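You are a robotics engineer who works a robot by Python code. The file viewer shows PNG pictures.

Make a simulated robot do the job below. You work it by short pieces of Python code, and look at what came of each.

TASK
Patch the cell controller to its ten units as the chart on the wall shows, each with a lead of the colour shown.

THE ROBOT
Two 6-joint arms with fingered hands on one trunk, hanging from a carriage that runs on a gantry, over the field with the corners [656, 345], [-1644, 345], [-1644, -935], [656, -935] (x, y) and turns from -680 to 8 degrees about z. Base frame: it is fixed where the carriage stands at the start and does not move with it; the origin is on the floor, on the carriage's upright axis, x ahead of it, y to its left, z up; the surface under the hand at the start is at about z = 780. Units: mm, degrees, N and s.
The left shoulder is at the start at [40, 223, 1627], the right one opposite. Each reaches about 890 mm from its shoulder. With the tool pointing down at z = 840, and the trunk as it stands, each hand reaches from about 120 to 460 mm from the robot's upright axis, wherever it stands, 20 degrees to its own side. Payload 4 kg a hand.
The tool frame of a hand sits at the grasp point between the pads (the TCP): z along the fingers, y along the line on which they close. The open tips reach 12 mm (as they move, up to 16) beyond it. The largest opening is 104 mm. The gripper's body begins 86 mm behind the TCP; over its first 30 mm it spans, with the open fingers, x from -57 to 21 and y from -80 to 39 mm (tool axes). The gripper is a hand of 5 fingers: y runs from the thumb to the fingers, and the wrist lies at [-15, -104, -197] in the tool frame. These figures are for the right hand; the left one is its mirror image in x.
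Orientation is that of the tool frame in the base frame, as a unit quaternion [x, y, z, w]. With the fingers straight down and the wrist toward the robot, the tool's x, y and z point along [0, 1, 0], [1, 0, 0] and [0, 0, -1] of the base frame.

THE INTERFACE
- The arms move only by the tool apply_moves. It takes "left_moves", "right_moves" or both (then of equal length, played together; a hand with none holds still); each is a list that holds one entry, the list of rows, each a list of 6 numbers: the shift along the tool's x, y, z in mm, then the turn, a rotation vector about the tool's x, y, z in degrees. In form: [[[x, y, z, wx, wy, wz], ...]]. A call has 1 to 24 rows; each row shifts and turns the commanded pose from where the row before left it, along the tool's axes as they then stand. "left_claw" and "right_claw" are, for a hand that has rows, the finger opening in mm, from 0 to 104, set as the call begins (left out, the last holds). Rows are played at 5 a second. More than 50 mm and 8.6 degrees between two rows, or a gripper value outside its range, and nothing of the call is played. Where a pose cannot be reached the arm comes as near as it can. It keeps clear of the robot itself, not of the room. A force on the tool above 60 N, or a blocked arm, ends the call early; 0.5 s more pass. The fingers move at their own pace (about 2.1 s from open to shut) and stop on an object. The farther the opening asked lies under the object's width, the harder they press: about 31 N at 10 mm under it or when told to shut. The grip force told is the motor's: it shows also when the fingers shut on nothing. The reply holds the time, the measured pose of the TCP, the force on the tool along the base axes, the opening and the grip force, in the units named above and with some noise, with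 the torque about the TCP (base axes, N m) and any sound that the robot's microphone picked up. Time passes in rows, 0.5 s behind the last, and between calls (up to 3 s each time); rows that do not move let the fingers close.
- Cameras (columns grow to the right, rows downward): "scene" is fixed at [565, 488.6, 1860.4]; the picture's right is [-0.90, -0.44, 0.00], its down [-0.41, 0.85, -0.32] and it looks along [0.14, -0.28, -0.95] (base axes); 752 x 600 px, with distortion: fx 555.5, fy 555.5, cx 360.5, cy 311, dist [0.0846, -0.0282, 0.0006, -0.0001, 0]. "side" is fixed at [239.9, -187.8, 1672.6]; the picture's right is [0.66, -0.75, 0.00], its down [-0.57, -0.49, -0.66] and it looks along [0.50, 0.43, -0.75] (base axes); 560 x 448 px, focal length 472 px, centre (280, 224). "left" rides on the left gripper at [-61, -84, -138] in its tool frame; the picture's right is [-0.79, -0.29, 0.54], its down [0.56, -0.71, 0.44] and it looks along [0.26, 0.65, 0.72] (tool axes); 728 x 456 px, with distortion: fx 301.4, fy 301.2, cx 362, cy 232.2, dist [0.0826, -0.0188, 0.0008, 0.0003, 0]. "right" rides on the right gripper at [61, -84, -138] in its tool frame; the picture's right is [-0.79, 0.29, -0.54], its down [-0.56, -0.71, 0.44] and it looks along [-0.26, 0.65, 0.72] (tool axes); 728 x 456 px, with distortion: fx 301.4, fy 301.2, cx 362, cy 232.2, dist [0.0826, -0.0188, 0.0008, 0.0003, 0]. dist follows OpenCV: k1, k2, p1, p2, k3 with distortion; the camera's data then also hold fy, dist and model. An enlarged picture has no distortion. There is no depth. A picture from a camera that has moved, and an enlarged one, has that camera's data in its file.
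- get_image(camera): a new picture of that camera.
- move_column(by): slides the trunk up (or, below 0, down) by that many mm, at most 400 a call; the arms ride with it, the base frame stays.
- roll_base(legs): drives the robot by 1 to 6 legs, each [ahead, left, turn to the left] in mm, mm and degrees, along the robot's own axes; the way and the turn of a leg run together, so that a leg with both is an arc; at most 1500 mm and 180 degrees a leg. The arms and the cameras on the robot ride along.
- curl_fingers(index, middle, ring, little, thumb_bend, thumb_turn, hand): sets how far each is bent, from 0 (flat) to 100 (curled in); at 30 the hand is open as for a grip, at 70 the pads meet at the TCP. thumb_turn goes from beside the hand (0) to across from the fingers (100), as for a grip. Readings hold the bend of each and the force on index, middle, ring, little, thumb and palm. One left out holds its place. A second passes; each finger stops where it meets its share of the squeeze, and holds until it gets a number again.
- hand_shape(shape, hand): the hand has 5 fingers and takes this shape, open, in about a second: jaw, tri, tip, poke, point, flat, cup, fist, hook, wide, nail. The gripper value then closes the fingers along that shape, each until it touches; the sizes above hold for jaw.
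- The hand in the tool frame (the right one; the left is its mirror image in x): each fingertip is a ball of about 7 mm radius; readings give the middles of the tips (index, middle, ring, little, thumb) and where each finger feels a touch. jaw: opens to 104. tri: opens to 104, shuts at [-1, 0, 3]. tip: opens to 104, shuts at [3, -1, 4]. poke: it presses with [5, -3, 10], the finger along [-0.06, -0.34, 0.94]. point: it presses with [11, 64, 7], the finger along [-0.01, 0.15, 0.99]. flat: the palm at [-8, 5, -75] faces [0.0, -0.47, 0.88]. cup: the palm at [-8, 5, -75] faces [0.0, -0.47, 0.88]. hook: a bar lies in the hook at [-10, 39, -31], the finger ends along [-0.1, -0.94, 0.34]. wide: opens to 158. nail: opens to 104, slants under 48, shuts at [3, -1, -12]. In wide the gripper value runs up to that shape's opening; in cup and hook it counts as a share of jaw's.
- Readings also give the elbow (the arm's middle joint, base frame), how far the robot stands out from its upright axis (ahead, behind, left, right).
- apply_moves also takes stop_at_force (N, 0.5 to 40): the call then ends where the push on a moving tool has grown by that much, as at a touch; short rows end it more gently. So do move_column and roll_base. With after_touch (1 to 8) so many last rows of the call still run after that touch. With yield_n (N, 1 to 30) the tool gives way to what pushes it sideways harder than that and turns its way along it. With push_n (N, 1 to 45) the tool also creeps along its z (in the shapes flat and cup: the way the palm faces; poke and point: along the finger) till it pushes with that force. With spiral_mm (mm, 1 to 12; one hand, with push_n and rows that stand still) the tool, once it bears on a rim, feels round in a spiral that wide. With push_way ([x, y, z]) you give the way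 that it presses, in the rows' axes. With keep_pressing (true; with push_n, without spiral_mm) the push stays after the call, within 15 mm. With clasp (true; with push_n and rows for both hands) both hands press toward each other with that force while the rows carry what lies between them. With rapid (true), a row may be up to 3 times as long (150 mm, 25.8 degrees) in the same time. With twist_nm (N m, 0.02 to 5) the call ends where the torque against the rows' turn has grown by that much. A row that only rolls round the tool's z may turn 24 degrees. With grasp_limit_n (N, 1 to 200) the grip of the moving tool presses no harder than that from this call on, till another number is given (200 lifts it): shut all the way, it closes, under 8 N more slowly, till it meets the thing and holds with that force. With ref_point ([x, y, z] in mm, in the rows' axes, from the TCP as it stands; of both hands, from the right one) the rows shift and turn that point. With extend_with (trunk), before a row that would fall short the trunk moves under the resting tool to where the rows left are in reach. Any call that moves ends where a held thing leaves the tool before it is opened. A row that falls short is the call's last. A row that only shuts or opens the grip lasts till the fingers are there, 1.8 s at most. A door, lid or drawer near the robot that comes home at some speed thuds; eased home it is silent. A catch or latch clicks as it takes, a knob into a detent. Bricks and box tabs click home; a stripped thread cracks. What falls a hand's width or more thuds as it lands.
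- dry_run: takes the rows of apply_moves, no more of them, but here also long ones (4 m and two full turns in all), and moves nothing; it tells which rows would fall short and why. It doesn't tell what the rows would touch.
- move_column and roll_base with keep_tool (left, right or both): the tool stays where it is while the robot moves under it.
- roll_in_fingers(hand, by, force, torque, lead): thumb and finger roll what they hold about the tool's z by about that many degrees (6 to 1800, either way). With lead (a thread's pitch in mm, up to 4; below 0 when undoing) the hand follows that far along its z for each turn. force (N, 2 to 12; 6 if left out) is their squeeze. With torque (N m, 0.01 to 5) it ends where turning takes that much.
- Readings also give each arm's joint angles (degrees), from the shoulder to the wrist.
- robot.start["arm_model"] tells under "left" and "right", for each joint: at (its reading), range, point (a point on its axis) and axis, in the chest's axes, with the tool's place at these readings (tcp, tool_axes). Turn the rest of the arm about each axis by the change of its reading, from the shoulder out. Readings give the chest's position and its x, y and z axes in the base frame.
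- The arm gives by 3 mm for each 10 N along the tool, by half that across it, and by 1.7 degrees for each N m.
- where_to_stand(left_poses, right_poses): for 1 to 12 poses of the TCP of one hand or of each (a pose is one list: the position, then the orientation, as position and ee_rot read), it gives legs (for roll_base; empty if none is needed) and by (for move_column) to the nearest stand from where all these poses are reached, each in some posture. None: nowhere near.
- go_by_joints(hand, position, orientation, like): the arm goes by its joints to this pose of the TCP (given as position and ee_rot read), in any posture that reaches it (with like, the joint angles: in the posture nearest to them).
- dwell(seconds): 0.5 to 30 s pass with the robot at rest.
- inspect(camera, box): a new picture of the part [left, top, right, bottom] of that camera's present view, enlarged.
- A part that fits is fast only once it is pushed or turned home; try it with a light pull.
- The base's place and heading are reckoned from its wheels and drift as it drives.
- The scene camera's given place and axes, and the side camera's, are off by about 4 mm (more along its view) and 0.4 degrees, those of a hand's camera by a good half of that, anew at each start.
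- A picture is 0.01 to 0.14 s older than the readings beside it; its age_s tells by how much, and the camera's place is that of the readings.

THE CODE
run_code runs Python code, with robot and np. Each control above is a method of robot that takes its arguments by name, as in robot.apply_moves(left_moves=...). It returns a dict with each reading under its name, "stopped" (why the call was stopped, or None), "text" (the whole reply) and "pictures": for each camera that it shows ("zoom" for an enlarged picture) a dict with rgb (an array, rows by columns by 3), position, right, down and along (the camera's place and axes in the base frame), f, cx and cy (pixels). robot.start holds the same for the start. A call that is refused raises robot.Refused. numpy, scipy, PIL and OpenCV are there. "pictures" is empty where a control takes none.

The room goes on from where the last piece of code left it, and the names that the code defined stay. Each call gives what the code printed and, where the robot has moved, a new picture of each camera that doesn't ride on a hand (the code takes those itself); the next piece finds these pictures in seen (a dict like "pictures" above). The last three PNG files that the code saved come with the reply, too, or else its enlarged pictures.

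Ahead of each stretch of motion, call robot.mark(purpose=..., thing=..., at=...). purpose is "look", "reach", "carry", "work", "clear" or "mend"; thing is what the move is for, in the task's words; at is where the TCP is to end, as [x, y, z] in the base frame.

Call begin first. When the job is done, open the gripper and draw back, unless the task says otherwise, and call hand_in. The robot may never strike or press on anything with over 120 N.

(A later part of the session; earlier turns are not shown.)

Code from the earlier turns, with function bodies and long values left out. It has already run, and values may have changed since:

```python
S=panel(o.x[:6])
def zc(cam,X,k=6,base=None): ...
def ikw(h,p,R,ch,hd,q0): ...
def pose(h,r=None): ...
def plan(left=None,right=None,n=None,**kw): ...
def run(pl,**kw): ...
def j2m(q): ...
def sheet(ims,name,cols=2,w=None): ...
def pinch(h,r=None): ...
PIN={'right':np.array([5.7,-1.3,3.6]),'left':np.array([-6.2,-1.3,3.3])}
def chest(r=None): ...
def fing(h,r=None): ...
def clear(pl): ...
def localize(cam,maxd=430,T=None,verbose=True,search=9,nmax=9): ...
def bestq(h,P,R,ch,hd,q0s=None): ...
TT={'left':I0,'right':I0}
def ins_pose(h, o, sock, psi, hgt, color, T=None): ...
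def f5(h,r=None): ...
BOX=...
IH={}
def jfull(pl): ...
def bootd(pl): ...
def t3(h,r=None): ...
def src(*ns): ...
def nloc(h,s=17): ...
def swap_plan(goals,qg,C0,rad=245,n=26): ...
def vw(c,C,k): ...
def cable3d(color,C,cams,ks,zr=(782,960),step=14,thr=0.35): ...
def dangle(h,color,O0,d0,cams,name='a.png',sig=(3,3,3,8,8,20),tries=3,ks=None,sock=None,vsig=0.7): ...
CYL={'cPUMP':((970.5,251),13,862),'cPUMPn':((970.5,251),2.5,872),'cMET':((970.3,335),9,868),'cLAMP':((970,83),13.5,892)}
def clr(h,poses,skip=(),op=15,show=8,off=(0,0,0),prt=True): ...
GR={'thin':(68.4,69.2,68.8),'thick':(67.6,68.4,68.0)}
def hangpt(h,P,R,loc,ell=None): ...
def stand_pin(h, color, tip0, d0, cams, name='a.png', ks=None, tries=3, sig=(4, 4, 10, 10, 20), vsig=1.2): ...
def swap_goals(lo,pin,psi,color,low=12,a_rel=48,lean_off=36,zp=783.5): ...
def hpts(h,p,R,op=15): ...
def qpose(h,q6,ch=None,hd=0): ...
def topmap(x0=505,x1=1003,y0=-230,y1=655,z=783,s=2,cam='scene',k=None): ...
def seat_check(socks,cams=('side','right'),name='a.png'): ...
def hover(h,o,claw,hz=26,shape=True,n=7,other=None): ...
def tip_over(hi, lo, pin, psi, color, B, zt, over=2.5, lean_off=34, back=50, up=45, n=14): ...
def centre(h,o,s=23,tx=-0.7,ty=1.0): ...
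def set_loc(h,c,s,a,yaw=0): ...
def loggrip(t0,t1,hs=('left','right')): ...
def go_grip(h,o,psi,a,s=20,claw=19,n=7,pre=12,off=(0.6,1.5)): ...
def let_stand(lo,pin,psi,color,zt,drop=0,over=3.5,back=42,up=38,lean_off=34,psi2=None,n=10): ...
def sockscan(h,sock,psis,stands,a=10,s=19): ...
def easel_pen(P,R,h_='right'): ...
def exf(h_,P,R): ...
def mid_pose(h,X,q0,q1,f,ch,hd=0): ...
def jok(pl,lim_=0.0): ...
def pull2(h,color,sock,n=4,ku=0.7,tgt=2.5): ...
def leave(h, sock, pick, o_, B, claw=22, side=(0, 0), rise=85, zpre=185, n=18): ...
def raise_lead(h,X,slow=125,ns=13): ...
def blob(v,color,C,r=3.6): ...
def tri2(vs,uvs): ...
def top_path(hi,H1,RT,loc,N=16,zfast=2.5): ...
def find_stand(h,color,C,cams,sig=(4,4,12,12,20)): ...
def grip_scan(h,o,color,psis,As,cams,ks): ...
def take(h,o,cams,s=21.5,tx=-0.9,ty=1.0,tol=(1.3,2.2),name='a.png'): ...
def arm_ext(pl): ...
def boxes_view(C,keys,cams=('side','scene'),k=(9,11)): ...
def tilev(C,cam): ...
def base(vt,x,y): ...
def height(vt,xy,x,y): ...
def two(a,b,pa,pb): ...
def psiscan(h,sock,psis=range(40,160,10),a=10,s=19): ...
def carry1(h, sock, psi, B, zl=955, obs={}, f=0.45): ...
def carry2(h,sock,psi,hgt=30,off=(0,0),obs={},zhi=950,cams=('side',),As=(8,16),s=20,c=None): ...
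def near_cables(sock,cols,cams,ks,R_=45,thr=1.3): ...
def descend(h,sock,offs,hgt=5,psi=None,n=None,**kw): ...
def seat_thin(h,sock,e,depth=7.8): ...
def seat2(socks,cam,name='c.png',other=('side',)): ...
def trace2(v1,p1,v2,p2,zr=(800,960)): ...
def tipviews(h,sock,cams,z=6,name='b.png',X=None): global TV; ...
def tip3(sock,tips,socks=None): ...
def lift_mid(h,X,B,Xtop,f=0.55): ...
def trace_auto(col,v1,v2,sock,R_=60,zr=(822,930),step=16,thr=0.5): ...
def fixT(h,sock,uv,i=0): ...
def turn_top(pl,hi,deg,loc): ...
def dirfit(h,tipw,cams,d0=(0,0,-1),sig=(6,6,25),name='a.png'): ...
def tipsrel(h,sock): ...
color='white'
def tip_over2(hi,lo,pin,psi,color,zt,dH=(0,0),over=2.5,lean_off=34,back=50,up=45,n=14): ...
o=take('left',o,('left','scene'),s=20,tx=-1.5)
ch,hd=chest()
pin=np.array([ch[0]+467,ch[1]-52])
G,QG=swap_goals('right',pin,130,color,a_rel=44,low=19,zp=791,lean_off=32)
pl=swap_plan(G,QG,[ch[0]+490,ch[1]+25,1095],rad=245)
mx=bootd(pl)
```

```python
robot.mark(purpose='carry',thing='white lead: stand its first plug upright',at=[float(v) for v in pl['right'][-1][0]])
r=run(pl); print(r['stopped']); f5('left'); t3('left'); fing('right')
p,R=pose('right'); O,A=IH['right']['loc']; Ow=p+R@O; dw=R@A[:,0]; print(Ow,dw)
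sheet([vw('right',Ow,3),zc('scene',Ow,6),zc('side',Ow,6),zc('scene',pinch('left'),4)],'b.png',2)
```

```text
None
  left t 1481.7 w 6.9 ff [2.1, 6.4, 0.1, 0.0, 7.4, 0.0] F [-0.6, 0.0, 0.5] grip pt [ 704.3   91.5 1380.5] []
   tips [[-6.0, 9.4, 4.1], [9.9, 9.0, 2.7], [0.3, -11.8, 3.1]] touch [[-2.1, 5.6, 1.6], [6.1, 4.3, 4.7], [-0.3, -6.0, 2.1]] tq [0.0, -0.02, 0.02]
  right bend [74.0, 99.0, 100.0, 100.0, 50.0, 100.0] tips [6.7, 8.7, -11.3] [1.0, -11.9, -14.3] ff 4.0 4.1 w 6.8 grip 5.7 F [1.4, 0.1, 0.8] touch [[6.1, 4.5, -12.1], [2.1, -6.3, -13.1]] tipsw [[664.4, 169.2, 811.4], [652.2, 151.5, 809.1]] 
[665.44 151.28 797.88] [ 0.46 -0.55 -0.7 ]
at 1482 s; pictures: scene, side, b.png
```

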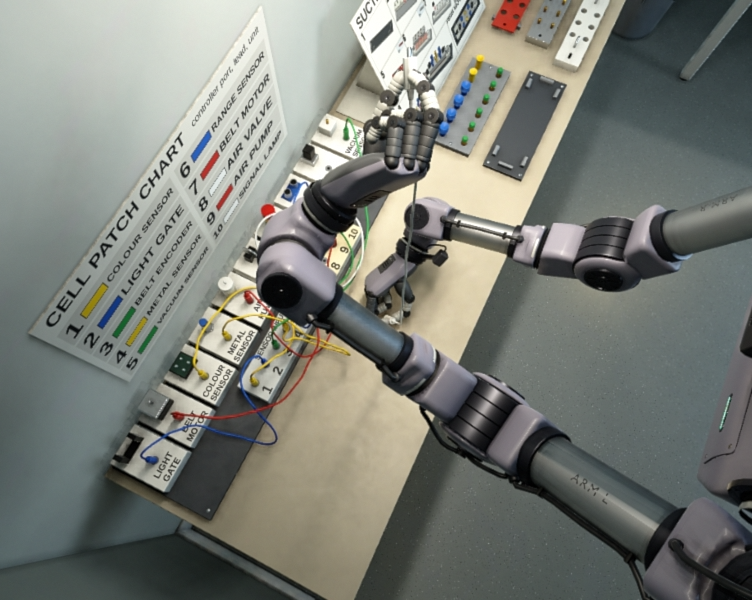

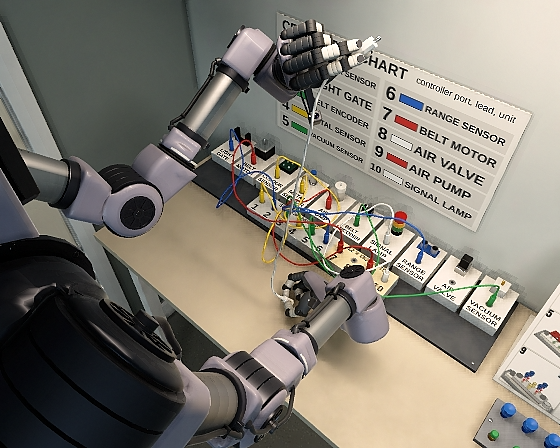

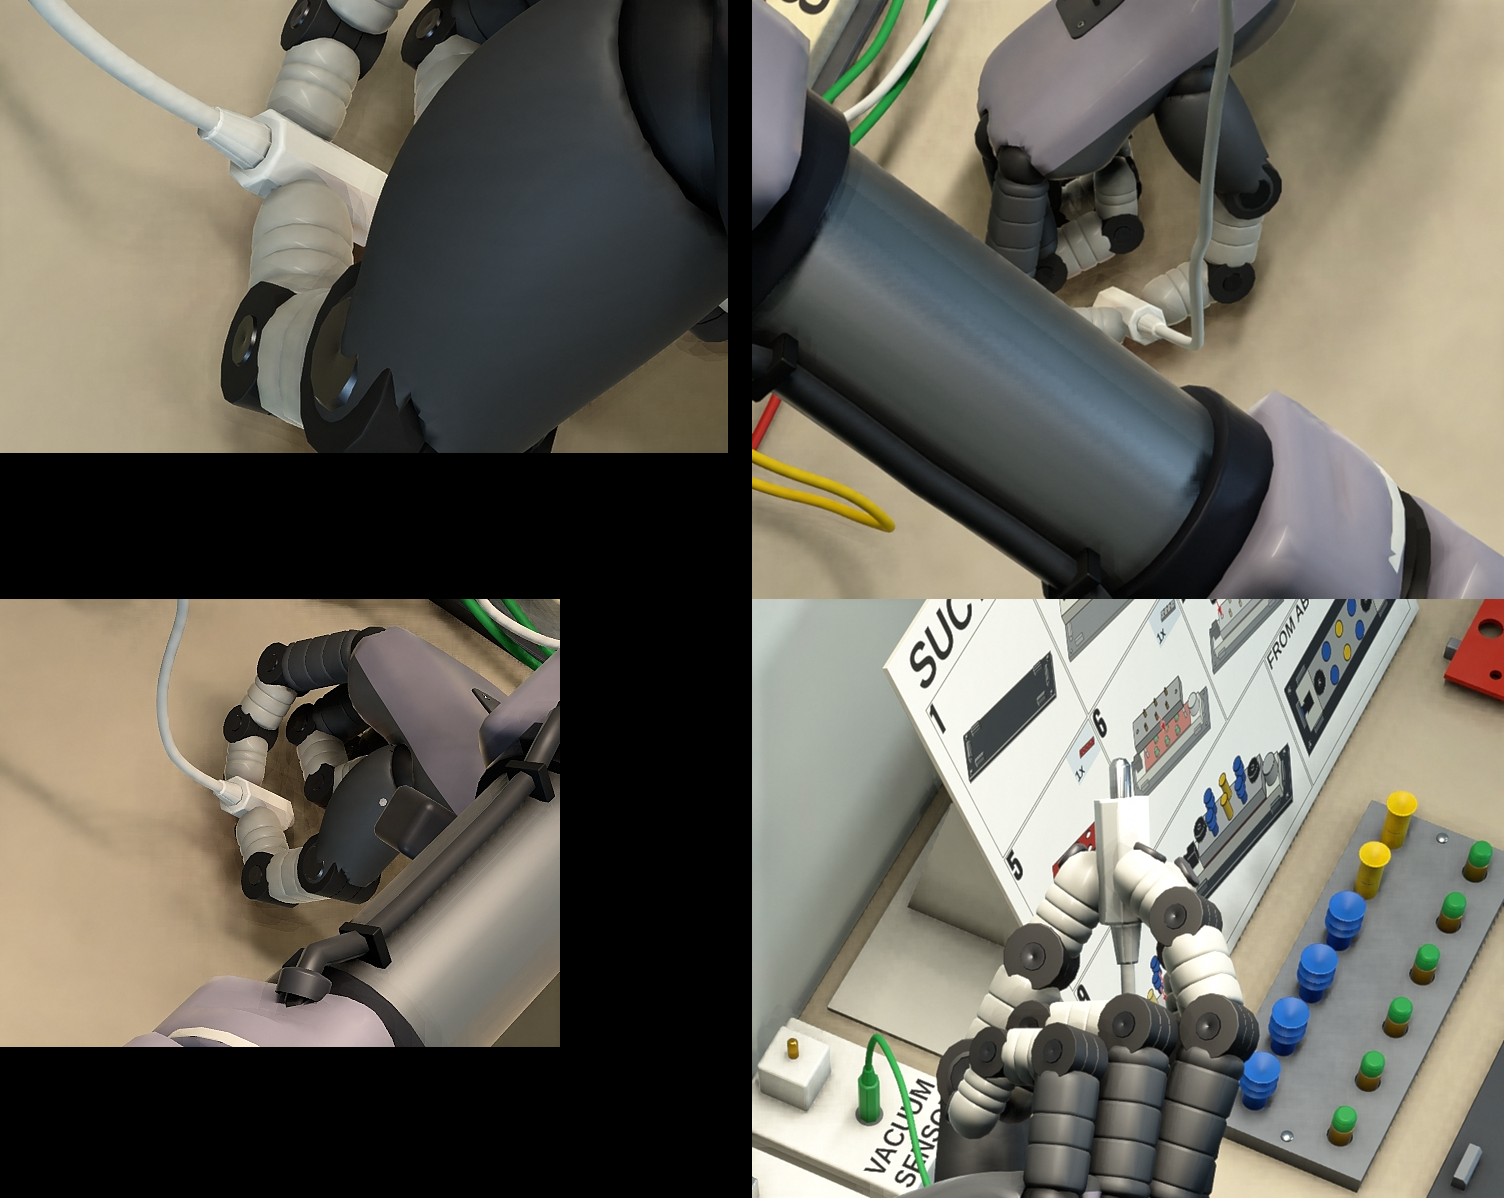

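```python
TT['right']=localize('right',T=TT['right'],maxd=600) or TT['right']
p,R=pose('right'); Ow=TT['right'][0]@(p+R@O)+TT['right'][1]
o=dangle('right','white',Ow+dw*3,dw,('side','scene','right'),sig=(4,4,4,10,10,20),ks={'right':3},tries=5); print(o['tip'])
print(hangpt('left',pinch('left'),pose('left')[1],IH['left']['loc']))
```

```text
right 13 marks, residual med 0.03 max 0.12 panel-odom at pinch [-0.12  2.27 -1.07] rot [ 0.06 -0.01  0.  ]
white front [668.9 156.3 794.7] dir [ 0.52 -0.21 -0.83] tilt 34.1 sd [0.3 0.3 0.7 0.3 0.6] [(33, 44), (33, 45), (60, 120)] shift [ 0.2  0.  -0.1 -0.2] 
   in tool: at tips level [-65.9  16.2] s -54.9 a 75 yaw 15
[673.83 154.27 786.81]
[ 689.4   119.34 1371.58]
at 1483 s; pictures: a.png
```

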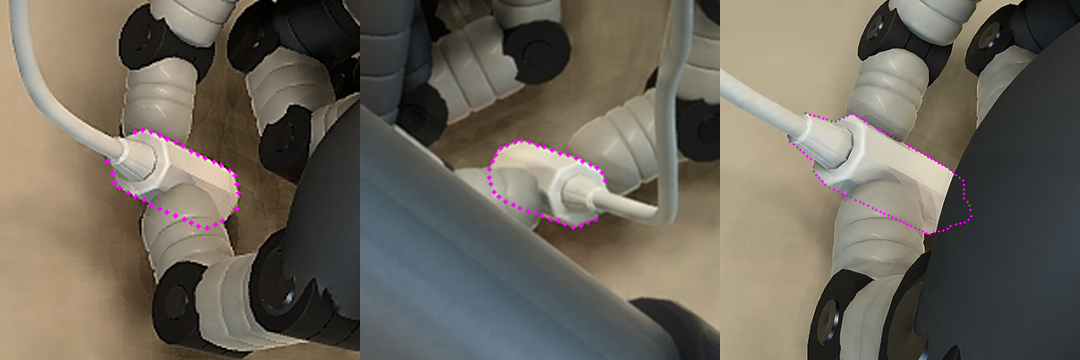

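```python
pin=o['tip'][:2].copy()
robot.mark(purpose='carry',thing='white lead: stand its first plug on the table',at=[float(v) for v in pose('right')[0]-[0,0,5]])
oo=let_stand('right',pin,130,color,1375,drop=5,psi2=122)
C=np.r_[pin,805]; sheet([vw('right',C,2),zc('scene',C,4),zc('side',C,4)],'b.png',2)
```

```text
right bend [75.0, 99.0, 100.0, 100.0, 50.0, 100.0] tips [7.2, 7.2, -11.9] [0.2, -13.7, -14.2] ff 4.7 4.5 w 6.9 grip 4.9 F [0.6, -0.9, 1.2] touch [[5.7, 4.0, -11.7], [1.7, -8.2, -12.4]] tipsw [[663.6, 169.0, 807.9], [651.6, 150.8, 804.2]] 
  right 10 rows; end q [ 15.  -3.  76.  40. -70. -29.] j2 margin 7.3 err 0.0 min|q6| 70 max joint step 3 row max 13 mm 2.5 deg
  left 10 rows; end q [  38.  -14.   85.  123.  -90. -142.] j2 margin 2.9 err 0.0 min|q6| 89 max joint step 0 row max 2 mm 0.0 deg
   right clear: table/lPIP 6 @0
  left t 1489.4 w 6.9 ff [2.3, 6.1, 0.0, 0.0, 7.1, 0.0] F [-0.4, 0.3, -0.8] grip pt [ 707.9   98.9 1383.1] []
at 1490 s; pictures: scene, side, b.png
```

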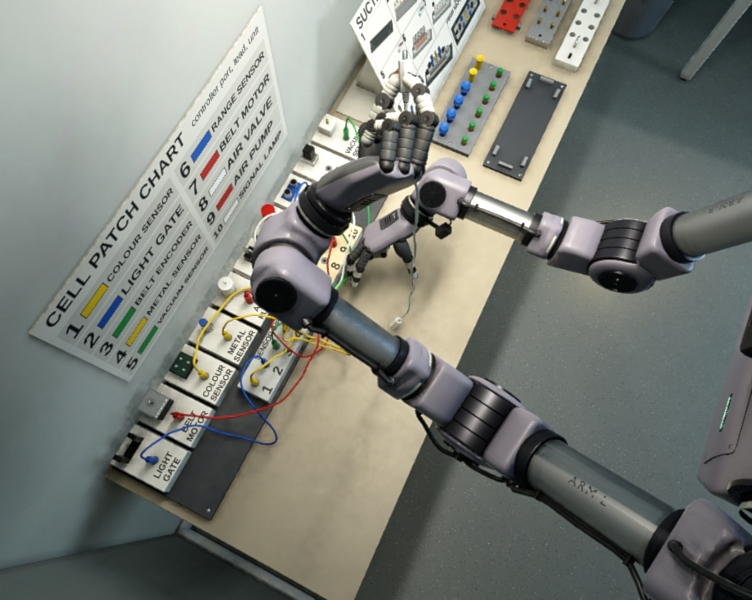

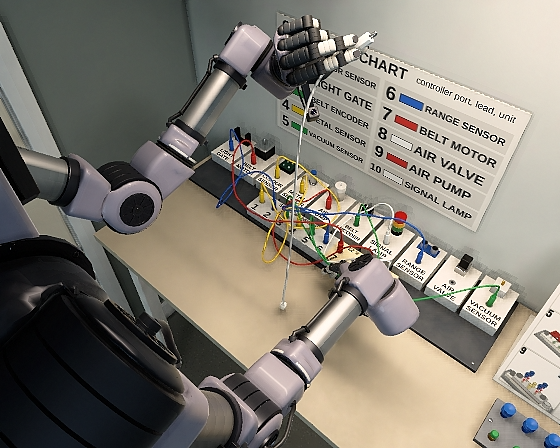

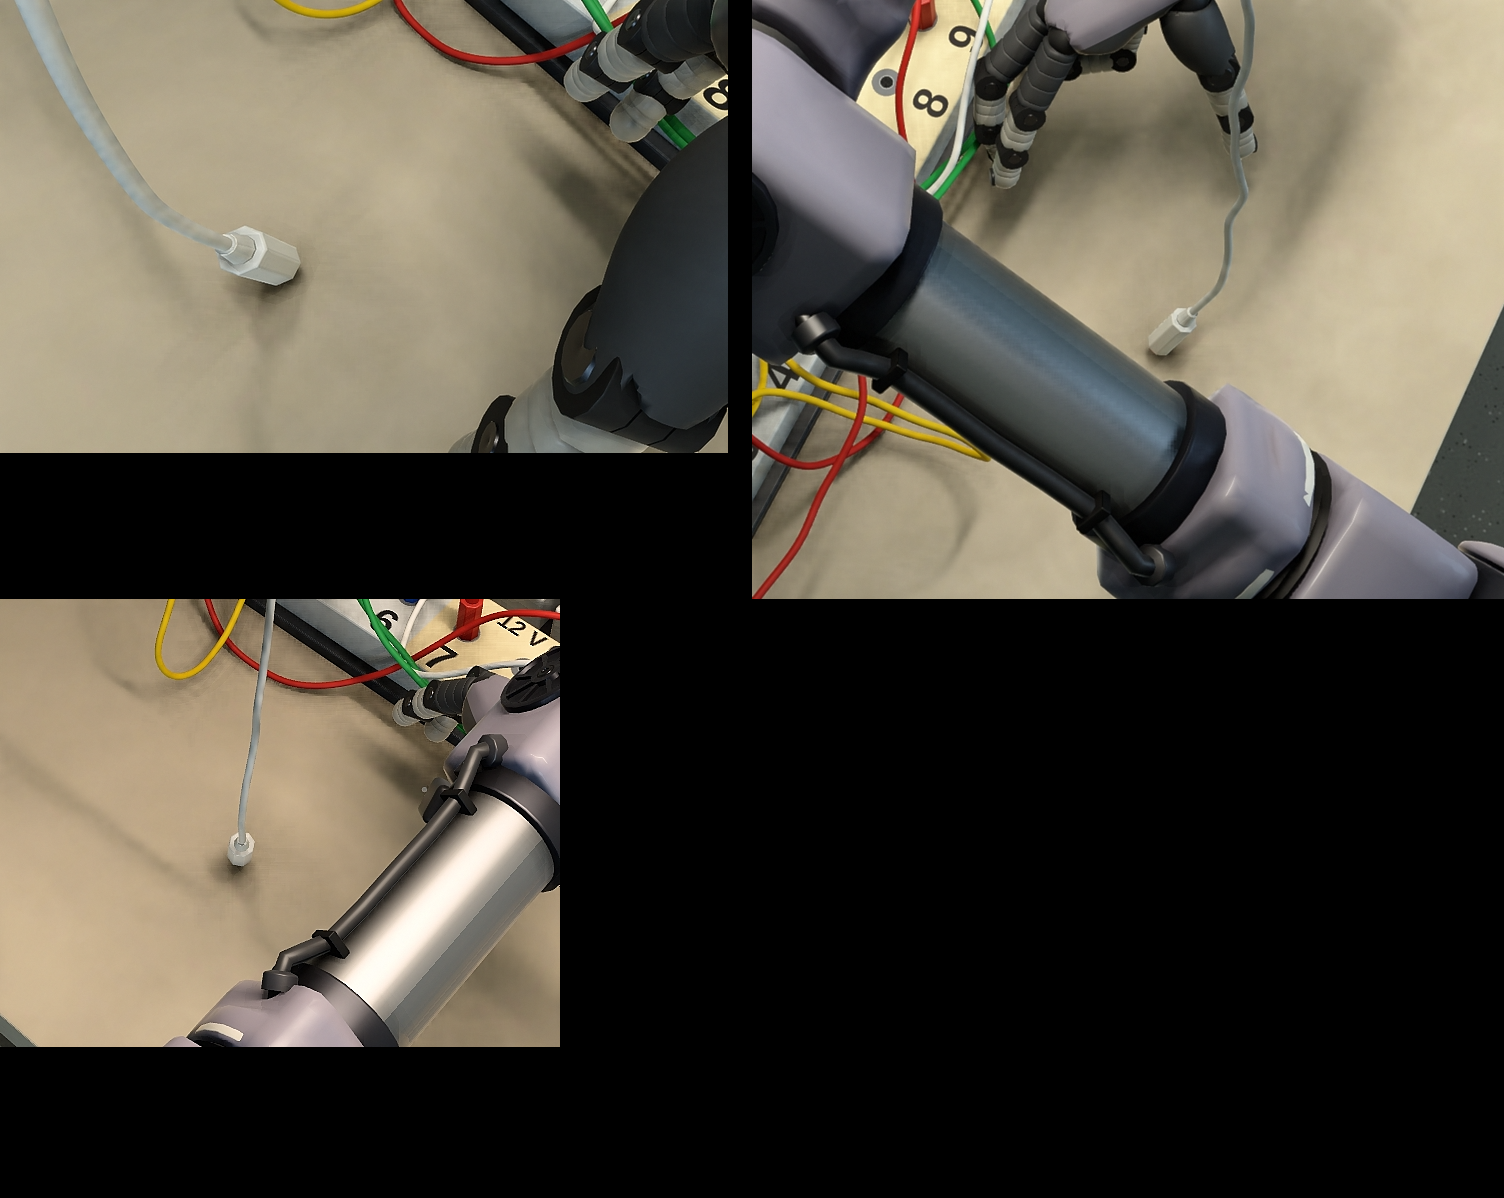

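```python
TT['right']=localize('right',T=TT['right'],maxd=600) or TT['right']
X=find_stand('right',color,np.r_[pin+[-10,0],803],('right','scene'))
o=stand_pin('right','white',X[:2]+[5,8],[0.2,0.3,-0.92],('right','scene','side'),sig=(4,4,10,10,20),tries=5)
grip_scan('right',o,color,(100,115,130),(8,12,16),('right','scene','side'),(1.5,4,4))
```

```text
right 4 marks, residual med 0.02 max 0.05 panel-odom at pinch [-0.7   0.28 -1.47] rot [ 0.01  0.03 -0.06]
blob [644.8 154.7 817.9] res 2.4
white pin at [653.8 166.9 780.7] dir [ 0.26  0.26 -0.93] tilt 22 sd [0.1 0.3 0.3 0.5] [(75, 87), (40, 49), (35, 38)] shift [ 0.4  0.4 -0.9  0.7 -0.1]
   in tool: at tips level [ 90.3 -42.5] s 86.5 a 23 yaw 19
cable [[641, 154, 827], [636, 149, 845], [632, 146, 862], [632, 146, 875], [632, 144, 889], [632, 143, 899], [633, 143, 908], [635, 143, 919], [640, 142, 1038]]
100  | a8 palm(17,14) j-10 e0 table/ttip 20 | a12 palm(24,15) j-7 e0 table/ttip 21 | a16 palm(31,16) j-4 e0 table/ttip 21
115  | a8 palm(14,16) j-4 e0 table/ttip 19 | a12 palm(20,16) j-2 e0 table/ttip 19 | a16 palm(27,17) j1 e0 table/ttip 20
130  | a8 palm(11,16) j0 e0 table/ttip 18 | a12 palm(17,17) j2 e0 table/ttip 18 | a16 palm(23,17) j4 e0 table/ttip 19
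at 1496 s; pictures: a.png
```

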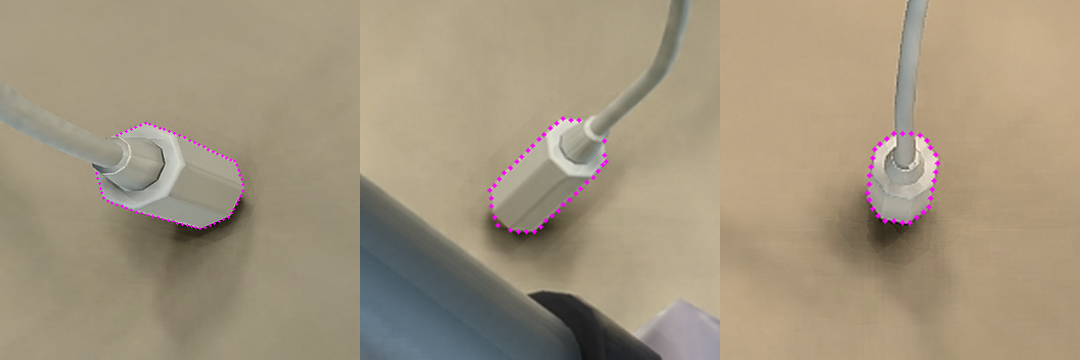

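```python
P0_,R0_=pinch('left'),pose('left')[1]
pl=plan(left=[(P0_+[16,-3,1.5],R0_),(P0_+[33,-2,1],R0_)],n=10); jfull(pl)
robot.mark(purpose='carry',thing='white lead: stand its first plug upright',at=[float(v) for v in pl['left'][-1][0]])
if jok(pl): r=run(pl); f5('left')
```

```text
left 10 rows; end q [  44.  -13.   74.  125.  -92. -147.] j2 margin 4.4 err 0.0 min|q6| 90 max joint step 1 row max 4 mm 0.0 deg
  left t 1498.0 w 6.9 ff [2.4, 6.1, 0.1, 0.0, 7.1, 0.0] F [0.0, 0.1, -0.3] grip pt [ 740.7   97.3 1384.1] []
at 1498 s; pictures: scene, side
```

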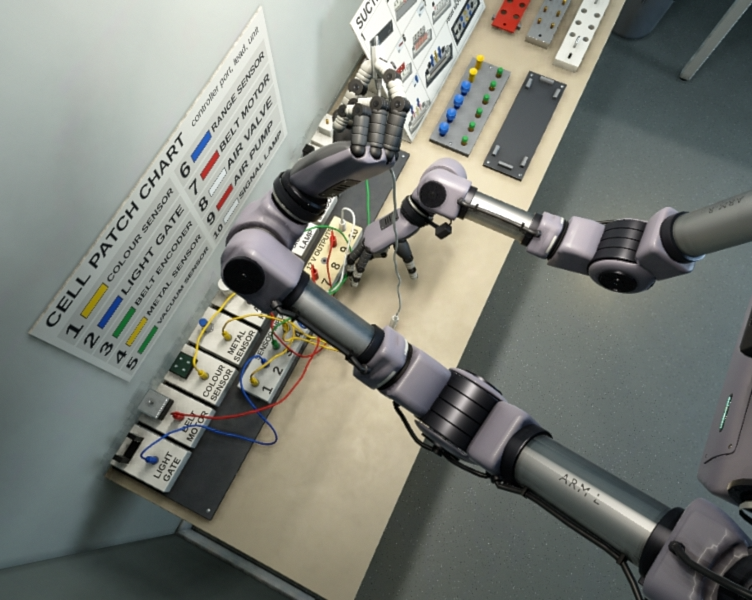

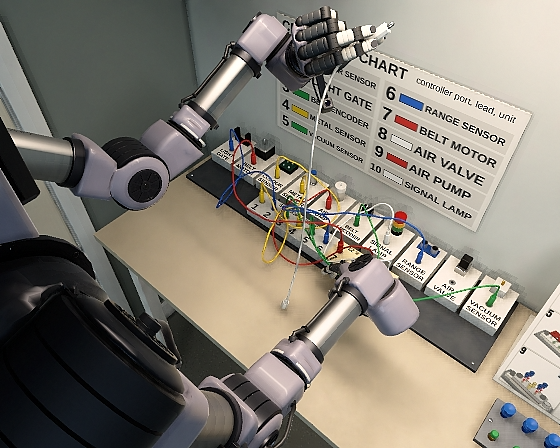

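```python
X=find_stand('right',color,np.r_[o['tip'][:2]+[0,-8],803],('right','scene'))
o=stand_pin('right','white',o['tip'][:2],[0.0,0.33,-0.93],('right','scene','side'),sig=(3,3,10,10,20),tries=5)
grip_scan('right',o,color,(115,130,145),(8,12,16),('right','scene','side'),(1.5,4,4))
```

```text
blob [649.  187.6 766.3] res 19.0
white pin at [653.8 166.8 780.6] dir [ 0.06  0.27 -0.96] tilt 16 sd [0.1 0.3 0.3 0.4] [(71, 80), (30, 47), (30, 40)] shift [ 0.3  0.4 -0.9  0.7 -0.1]
   in tool: at tips level [ 79.5 -24.8] s 78.7 a 16 yaw 9
cable [[651, 153, 828], [649, 147, 849], [648, 145, 859], [650, 143, 875], [652, 142, 888], [654, 141, 899], [656, 140, 909], [659, 140, 921], [661, 140, 931], [674, 138, 1050]]
115  | a8 palm(15,12) j-4 e0 table/ttip 24 | a12 palm(21,13) j-1 e0 table/ttip 24 | a16 palm(28,13) j1 e0 table/ttip 25
130  | a8 palm(13,13) j1 e0 table/ttip 22 | a12 palm(19,13) j3 e0 table/ttip 23 | a16 palm(25,14) j4 e0 table/ttip 23
145  | a8 palm(10,13) j3 e0 table/ttip 21 | a12 palm(16,13) j5 e0 table/ttip 22 | a16 palm(22,14) j6 e0 table/ttip 22
at 1503 s; pictures: a.png
```

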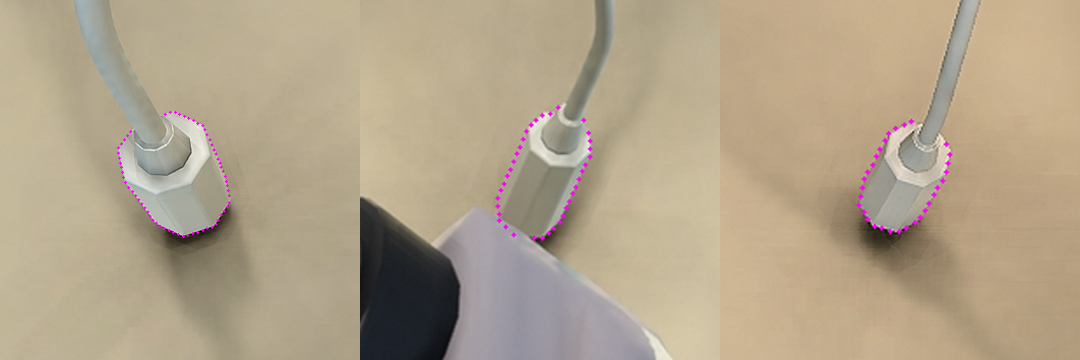

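```python
go_grip('right',o,136,14,s=20.5,claw=23,off=(0.8,1.5),n=8)
TT['right']=localize('right',T=TT['right'],maxd=600) or TT['right']
o=stand_pin('right','white',o['tip'][:2],o['A'][:,0],('right','scene','side'),sig=(2,2,6,6,20))
```

```text
right 8 rows; end q [  5.  -7.  81.  48. -67. -51.] j2 margin 4.4 err 0.0 min|q6| 67 max joint step 4 row max 14 mm 3.0 deg
   right clear: >12
  right t 1504.6 w 25.1 ff [0.0, 0.1, 0.1, 0.1, 0.0, 0.0] F [0.6, 0.5, 0.8] grip pt [650.2 156.9 810.3] []
right 7 marks, residual med 0.02 max 0.05 panel-odom at pinch [ 0.6   1.5  -0.39] rot [0.03 0.02 0.03]
white pin at [654.9 167.2 780.8] dir [ 0.07  0.27 -0.96] tilt 16 sd [0.3 0.3 0.4 0.3] [(67, 100), (32, 48), (31, 40)] shift [ 0.5  1.6 -0.5  0.1  0.9]
   in tool: at tips level [-3.2  1.4] s 20.9 a 14 yaw -1
at 1505 s; pictures: scene, side, a.png
```

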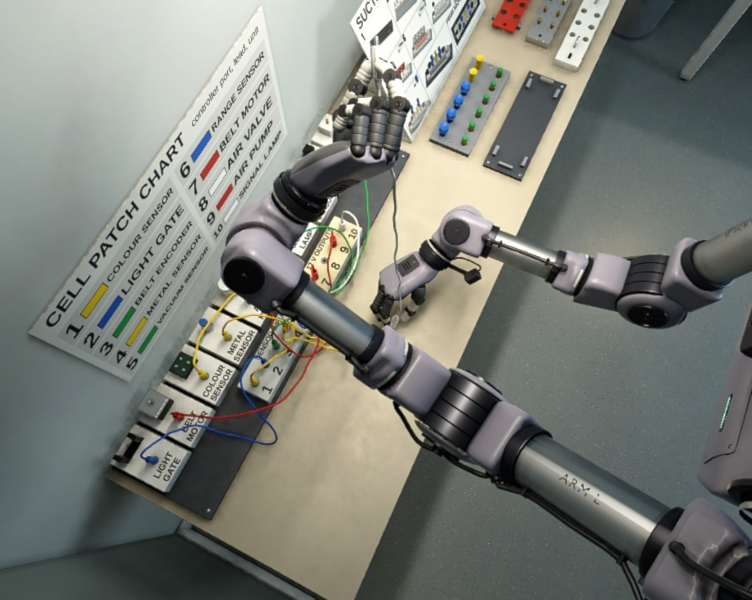

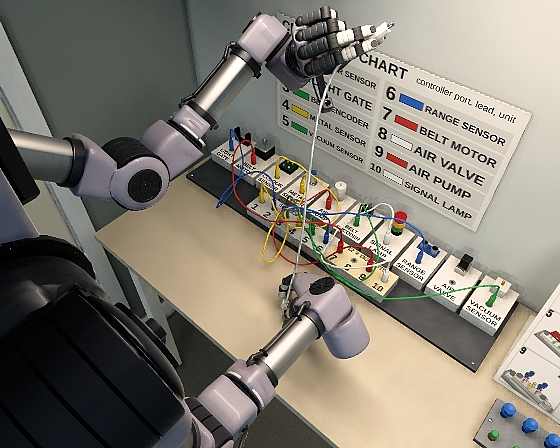

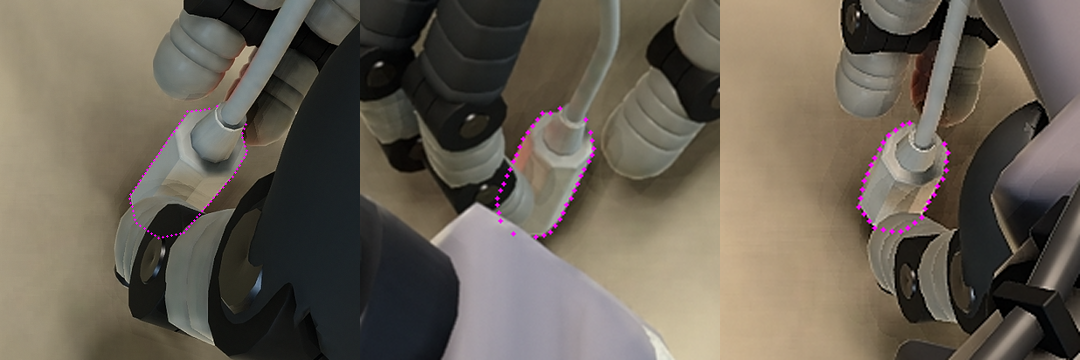

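```python
o=take('right',o,('right','scene','side'),s=20.5,tx=-1.6); print(o.get('closed'))
```

```text
shift in tool [-1.7  0.4  0.4]
white pin at [655.3 165.7 780.8] dir [ 0.06  0.27 -0.96] tilt 16 sd [0.3 0.3 0.4 0.3] [(70, 101), (39, 46), (34, 40)] shift [ 0.5  1.5  0.7 -1.1  0.5]
   in tool: at tips level [-2.4  0. ] s 20.2 a 14 yaw -2
  right t 1506.4 w 7.5 ff [3.4, 4.0, 0.1, 0.1, 6.9, 0.0] F [0.4, -0.1, -0.4] grip pt [652.2 156.  809.6] []
   tips [[6.1, 10.2, 3.6], [-10.6, 8.7, 4.4], [-0.7, -11.2, 3.9]] touch [[2.9, 6.7, 3.4], [-6.1, 7.0, 7.1], [-1.9, -6.8, 2.9]] tq [0.01, 0.01, -0.01]
white pin at [653.9 166.8 780.6] dir [ 0.    0.29 -0.96] tilt 17 sd [0.3 0.3 0.4 0.3] [(54, 101), (32, 48), (32, 42)] shift [ 0.3  1.4  0.5 -0.9  0.3]
   in tool: at tips level [-2.6  0.7] s 20.6 a 11 yaw -3
True
at 1507 s; pictures: scene, side, a.png
```

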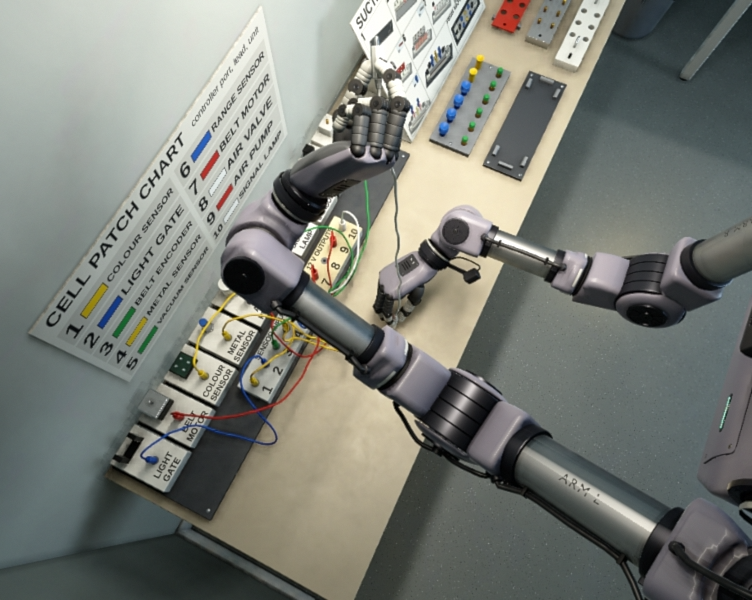

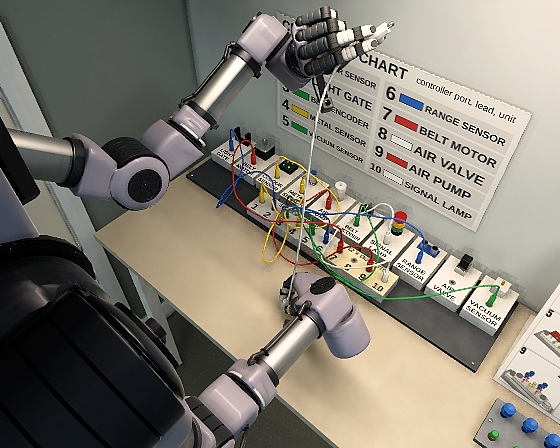

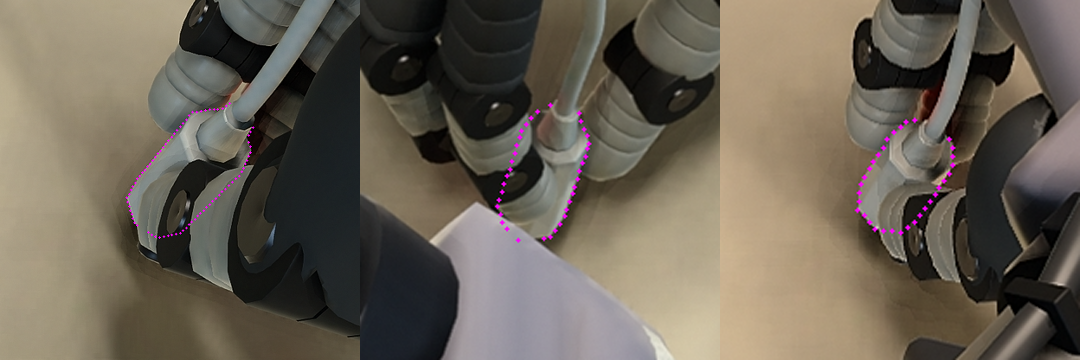

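```python
set_loc('right',(-2.4,0.5),20.6,11,-3); HOLD={'left','right'}
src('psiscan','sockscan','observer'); print([k for k in S]); print(S['VALVE'] if 'VALVE' in S else None); print({k:v for k,v in BOX.items()},CYL)
sheet([zc('scene',np.array([915,-85,830.]),6),zc('side',np.array([915,-85,830.]),5)],'a.png',2)
```

```text
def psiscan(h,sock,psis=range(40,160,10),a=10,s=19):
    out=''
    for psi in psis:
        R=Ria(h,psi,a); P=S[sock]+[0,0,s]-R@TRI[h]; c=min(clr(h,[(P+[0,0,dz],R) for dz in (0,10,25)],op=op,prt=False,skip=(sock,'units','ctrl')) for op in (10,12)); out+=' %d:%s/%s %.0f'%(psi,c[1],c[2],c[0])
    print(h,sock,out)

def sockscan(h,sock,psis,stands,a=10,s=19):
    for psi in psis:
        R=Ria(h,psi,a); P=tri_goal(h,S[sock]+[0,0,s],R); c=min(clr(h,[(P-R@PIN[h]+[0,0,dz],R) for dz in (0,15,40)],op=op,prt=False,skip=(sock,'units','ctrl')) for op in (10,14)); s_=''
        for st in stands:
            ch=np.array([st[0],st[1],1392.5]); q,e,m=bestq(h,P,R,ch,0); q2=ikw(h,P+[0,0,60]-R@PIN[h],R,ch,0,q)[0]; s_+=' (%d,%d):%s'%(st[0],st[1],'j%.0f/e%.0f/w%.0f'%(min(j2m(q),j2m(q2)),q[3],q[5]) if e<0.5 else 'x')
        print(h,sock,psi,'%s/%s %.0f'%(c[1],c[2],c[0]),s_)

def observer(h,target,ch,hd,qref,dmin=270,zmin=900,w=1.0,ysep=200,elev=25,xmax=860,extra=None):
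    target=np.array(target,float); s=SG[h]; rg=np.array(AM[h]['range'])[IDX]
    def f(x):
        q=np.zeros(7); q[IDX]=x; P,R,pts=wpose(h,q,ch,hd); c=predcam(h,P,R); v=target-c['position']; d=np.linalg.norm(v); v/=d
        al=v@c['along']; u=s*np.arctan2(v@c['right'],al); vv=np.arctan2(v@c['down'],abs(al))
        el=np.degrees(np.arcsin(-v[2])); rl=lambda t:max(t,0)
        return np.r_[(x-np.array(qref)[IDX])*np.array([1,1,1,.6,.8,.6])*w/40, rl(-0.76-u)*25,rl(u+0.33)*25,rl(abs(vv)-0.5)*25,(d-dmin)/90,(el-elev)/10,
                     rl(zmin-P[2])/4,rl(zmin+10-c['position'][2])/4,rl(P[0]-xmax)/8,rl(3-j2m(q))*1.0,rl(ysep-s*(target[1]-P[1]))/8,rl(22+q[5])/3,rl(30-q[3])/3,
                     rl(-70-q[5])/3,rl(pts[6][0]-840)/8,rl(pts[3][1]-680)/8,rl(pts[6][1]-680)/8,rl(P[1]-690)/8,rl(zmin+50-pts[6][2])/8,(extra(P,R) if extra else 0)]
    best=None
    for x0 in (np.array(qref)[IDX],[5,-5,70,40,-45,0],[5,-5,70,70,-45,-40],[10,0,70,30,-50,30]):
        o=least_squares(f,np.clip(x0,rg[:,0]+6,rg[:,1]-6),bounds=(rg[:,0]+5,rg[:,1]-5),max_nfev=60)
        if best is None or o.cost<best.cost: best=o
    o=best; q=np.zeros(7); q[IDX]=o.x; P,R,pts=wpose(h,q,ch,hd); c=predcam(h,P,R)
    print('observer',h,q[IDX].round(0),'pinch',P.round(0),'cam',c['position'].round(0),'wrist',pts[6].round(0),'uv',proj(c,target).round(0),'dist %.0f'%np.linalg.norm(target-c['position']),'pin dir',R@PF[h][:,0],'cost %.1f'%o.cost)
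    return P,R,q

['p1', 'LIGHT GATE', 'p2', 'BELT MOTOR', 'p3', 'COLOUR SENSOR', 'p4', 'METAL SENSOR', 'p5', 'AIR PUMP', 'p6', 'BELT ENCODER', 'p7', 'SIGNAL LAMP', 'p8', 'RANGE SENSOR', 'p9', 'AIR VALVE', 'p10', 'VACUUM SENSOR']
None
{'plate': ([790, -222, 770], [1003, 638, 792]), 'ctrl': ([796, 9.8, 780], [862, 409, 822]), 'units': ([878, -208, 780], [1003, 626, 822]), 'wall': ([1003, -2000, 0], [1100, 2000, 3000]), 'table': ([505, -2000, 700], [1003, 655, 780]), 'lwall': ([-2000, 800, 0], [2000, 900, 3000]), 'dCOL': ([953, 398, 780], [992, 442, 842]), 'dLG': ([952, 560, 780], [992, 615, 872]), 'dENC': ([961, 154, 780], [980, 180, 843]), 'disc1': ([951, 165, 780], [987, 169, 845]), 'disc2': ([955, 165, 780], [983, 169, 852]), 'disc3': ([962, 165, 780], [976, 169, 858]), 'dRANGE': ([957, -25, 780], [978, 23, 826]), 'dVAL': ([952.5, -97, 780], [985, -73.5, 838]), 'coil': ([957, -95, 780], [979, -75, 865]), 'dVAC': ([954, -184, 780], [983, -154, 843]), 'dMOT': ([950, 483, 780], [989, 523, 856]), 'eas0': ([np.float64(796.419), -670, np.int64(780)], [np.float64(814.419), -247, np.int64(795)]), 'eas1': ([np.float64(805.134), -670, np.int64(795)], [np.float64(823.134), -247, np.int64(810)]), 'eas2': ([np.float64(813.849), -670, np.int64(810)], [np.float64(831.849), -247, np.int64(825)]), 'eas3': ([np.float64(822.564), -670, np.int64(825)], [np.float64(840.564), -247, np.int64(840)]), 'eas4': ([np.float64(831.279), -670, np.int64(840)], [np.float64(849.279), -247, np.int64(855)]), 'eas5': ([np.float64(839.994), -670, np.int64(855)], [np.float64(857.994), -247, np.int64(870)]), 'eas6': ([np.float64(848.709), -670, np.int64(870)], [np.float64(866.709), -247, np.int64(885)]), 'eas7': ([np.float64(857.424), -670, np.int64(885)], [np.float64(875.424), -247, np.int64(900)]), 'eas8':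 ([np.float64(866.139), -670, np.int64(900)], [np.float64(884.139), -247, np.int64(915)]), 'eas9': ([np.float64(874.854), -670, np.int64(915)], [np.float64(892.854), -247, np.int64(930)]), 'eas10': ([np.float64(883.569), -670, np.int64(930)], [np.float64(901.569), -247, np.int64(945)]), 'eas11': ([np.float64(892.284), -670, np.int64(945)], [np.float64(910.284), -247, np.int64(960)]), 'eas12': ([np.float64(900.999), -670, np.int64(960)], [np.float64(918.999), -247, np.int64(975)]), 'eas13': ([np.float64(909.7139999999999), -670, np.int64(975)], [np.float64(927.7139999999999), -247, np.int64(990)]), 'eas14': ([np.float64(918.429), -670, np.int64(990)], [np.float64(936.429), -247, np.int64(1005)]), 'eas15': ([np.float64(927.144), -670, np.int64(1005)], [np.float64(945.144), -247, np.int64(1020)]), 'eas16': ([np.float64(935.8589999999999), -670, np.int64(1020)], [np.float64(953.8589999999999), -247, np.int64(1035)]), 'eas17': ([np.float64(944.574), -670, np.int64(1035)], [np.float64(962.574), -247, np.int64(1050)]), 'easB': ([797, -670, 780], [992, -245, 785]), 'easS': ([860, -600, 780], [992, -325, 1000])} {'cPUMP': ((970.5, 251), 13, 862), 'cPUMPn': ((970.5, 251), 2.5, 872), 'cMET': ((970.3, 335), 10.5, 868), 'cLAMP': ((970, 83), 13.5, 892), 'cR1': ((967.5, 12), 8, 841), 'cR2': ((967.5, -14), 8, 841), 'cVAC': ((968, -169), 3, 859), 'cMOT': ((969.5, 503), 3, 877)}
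at 1507 s; pictures: a.png
```

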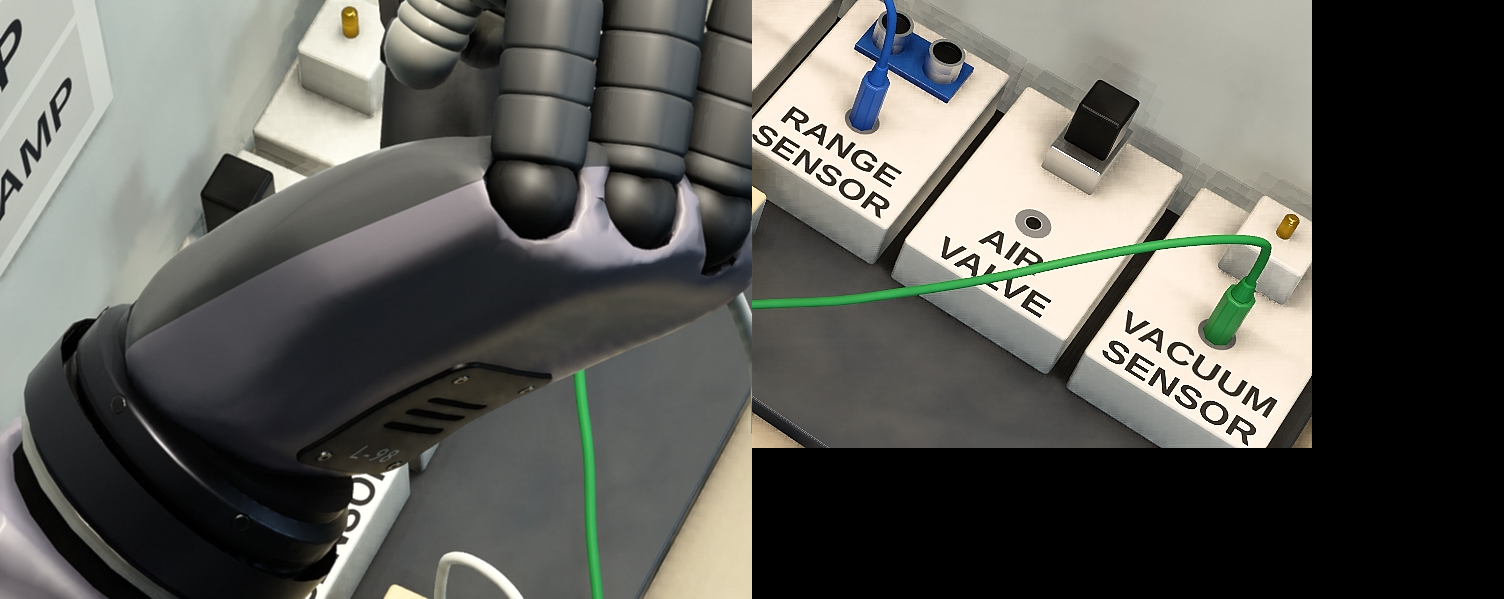

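```python
sock='AIR VALVE'; h='right'
for psi_ in (10,20,30,40,50,60,75,90,105,120,135):
    P_,R_=ins_pose(h,IH[h],sock,psi_,0,color); p_=P_-R_@PIN[h]
    c=min(clr(h,[(p_+[0,0,dz],R_) for dz in (-11,0,15,40)],op=op,prt=False,skip=(sock,'units','ctrl')) for op in (11,17)); c1=clr(h,[(p_+[0,0,dz],R_) for dz in (-11,0,15,40)],op=11,prt=False,skip=(sock,'units','ctrl'))
    s_=''
    for st in ((295,200),(295,150),(310,120),(290,240),(320,200)):
        chB=np.array([st[0],st[1],1392.5]); q,e,m=bestq(h,P_-[0,0,12],R_,chB,0); q2=ikw(h,p_+[0,0,60],R_,chB,0,q)[0]; s_+=' (%d,%d):%s'%(st[0],st[1],'j%.0f/e%.0f/w%.0f'%(min(j2m(q),j2m(q2)),q[3],q[5]) if e<0.5 else 'x')
    print(psi_,'%s/%s %.0f | open %s/%s %.0f'%(c1[1],c1[2],c1[0],c[1],c[2],c[0]),s_)
Y,vs=cable3d('green',np.array([880,-90,870.]),('side','scene'),(4,4),zr=(822,935),step=25,thr=0.6); print(Y[np.argsort(Y[:,1])].round(0).astype(int).tolist())
```

```text
10 dVAL/itip 14 | open dVAL/itip 14  (295,200):j7/e30/w-63 (295,150):j2/e26/w-65 (310,120):j-2/e30/w-67 (290,240):j11/e29/w-60 (320,200):j4/e42/w-66
20 dVAL/itip 13 | open dVAL/itip 11  (295,200):j6/e40/w-58 (295,150):j1/e37/w-59 (310,120):j-3/e40/w-62 (290,240):j11/e39/w-55 (320,200):j4/e50/w-60
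30 coil/iDIP 10 | open coil/iDIP 9  (295,200):j6/e47/w-52 (295,150):j1/e45/w-54 (310,120):j-4/e48/w-55 (290,240):j11/e46/w-50 (320,200):j4/e56/w-54
40 coil/iDIP 8 | open coil/iDIP 6  (295,200):j7/e53/w-47 (295,150):j1/e51/w-48 (310,120):j-4/e54/w-50 (290,240):j12/e51/w-45 (320,200):j5/e60/w-49
50 coil/iDIP 7 | open coil/iDIP 4  (295,200):j8/e57/w-43 (295,150):j2/e55/w-44 (310,120):j-3/e59/w-45 (290,240):j13/e55/w-42 (320,200):j7/e64/w-45
60 coil/iDIP 7 | open coil/iDIP 3  (295,200):j10/e60/w-41 (295,150):j4/e59/w-41 (310,120):j-1/e63/w-42 (290,240):j16/e58/w-40 (320,200):j9/e68/w-43
75 coil/mDIP 5 | open coil/iDIP 3  (295,200):j14/e63/w-41 (295,150):j8/e64/w-41 (310,120):j3/e67/w-42 (290,240):j19/e61/w-41 (320,200):j14/e71/w-44
90 coil/mDIP -1 | open coil/mDIP -5  (295,200):j19/e63/w-45 (295,150):j13/e64/w-45 (310,120):j8/e69/w-46 (290,240):j24/e59/w-45 (320,200):j18/e71/w-47
105 coil/mDIP -2 | open coil/mDIP -7  (295,200):j24/e58/w-51 (295,150):j18/e61/w-51 (310,120):j13/e67/w-52 (290,240):j30/e51/w-51 (320,200):j23/e66/w-53
120 coil/mDIP -2 | open coil/mDIP -6  (295,200):j29/e45/w-58 (295,150):j23/e51/w-58 (310,120):j18/e60/w-59 (290,240):j34/e30/w-57 (320,200):j28/e57/w-61
135 coil/rPIP -3 | open coil/rPIP -3  (295,200):x (295,150):j27/e27/w-62 (310,120):j23/e46/w-66 (290,240):x (320,200):j32/e39/w-68
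[[828, -69, 864, 1], [820, -58, 858, 1], [813, -47, 853, 1], [803, -28, 843, 1], [795, -15, 837, 1], [788, -4, 834, 1], [782, 7, 831, 1]]
at 1507 s; pictures: 9390_zoom.png, 9392_zoom.png
```

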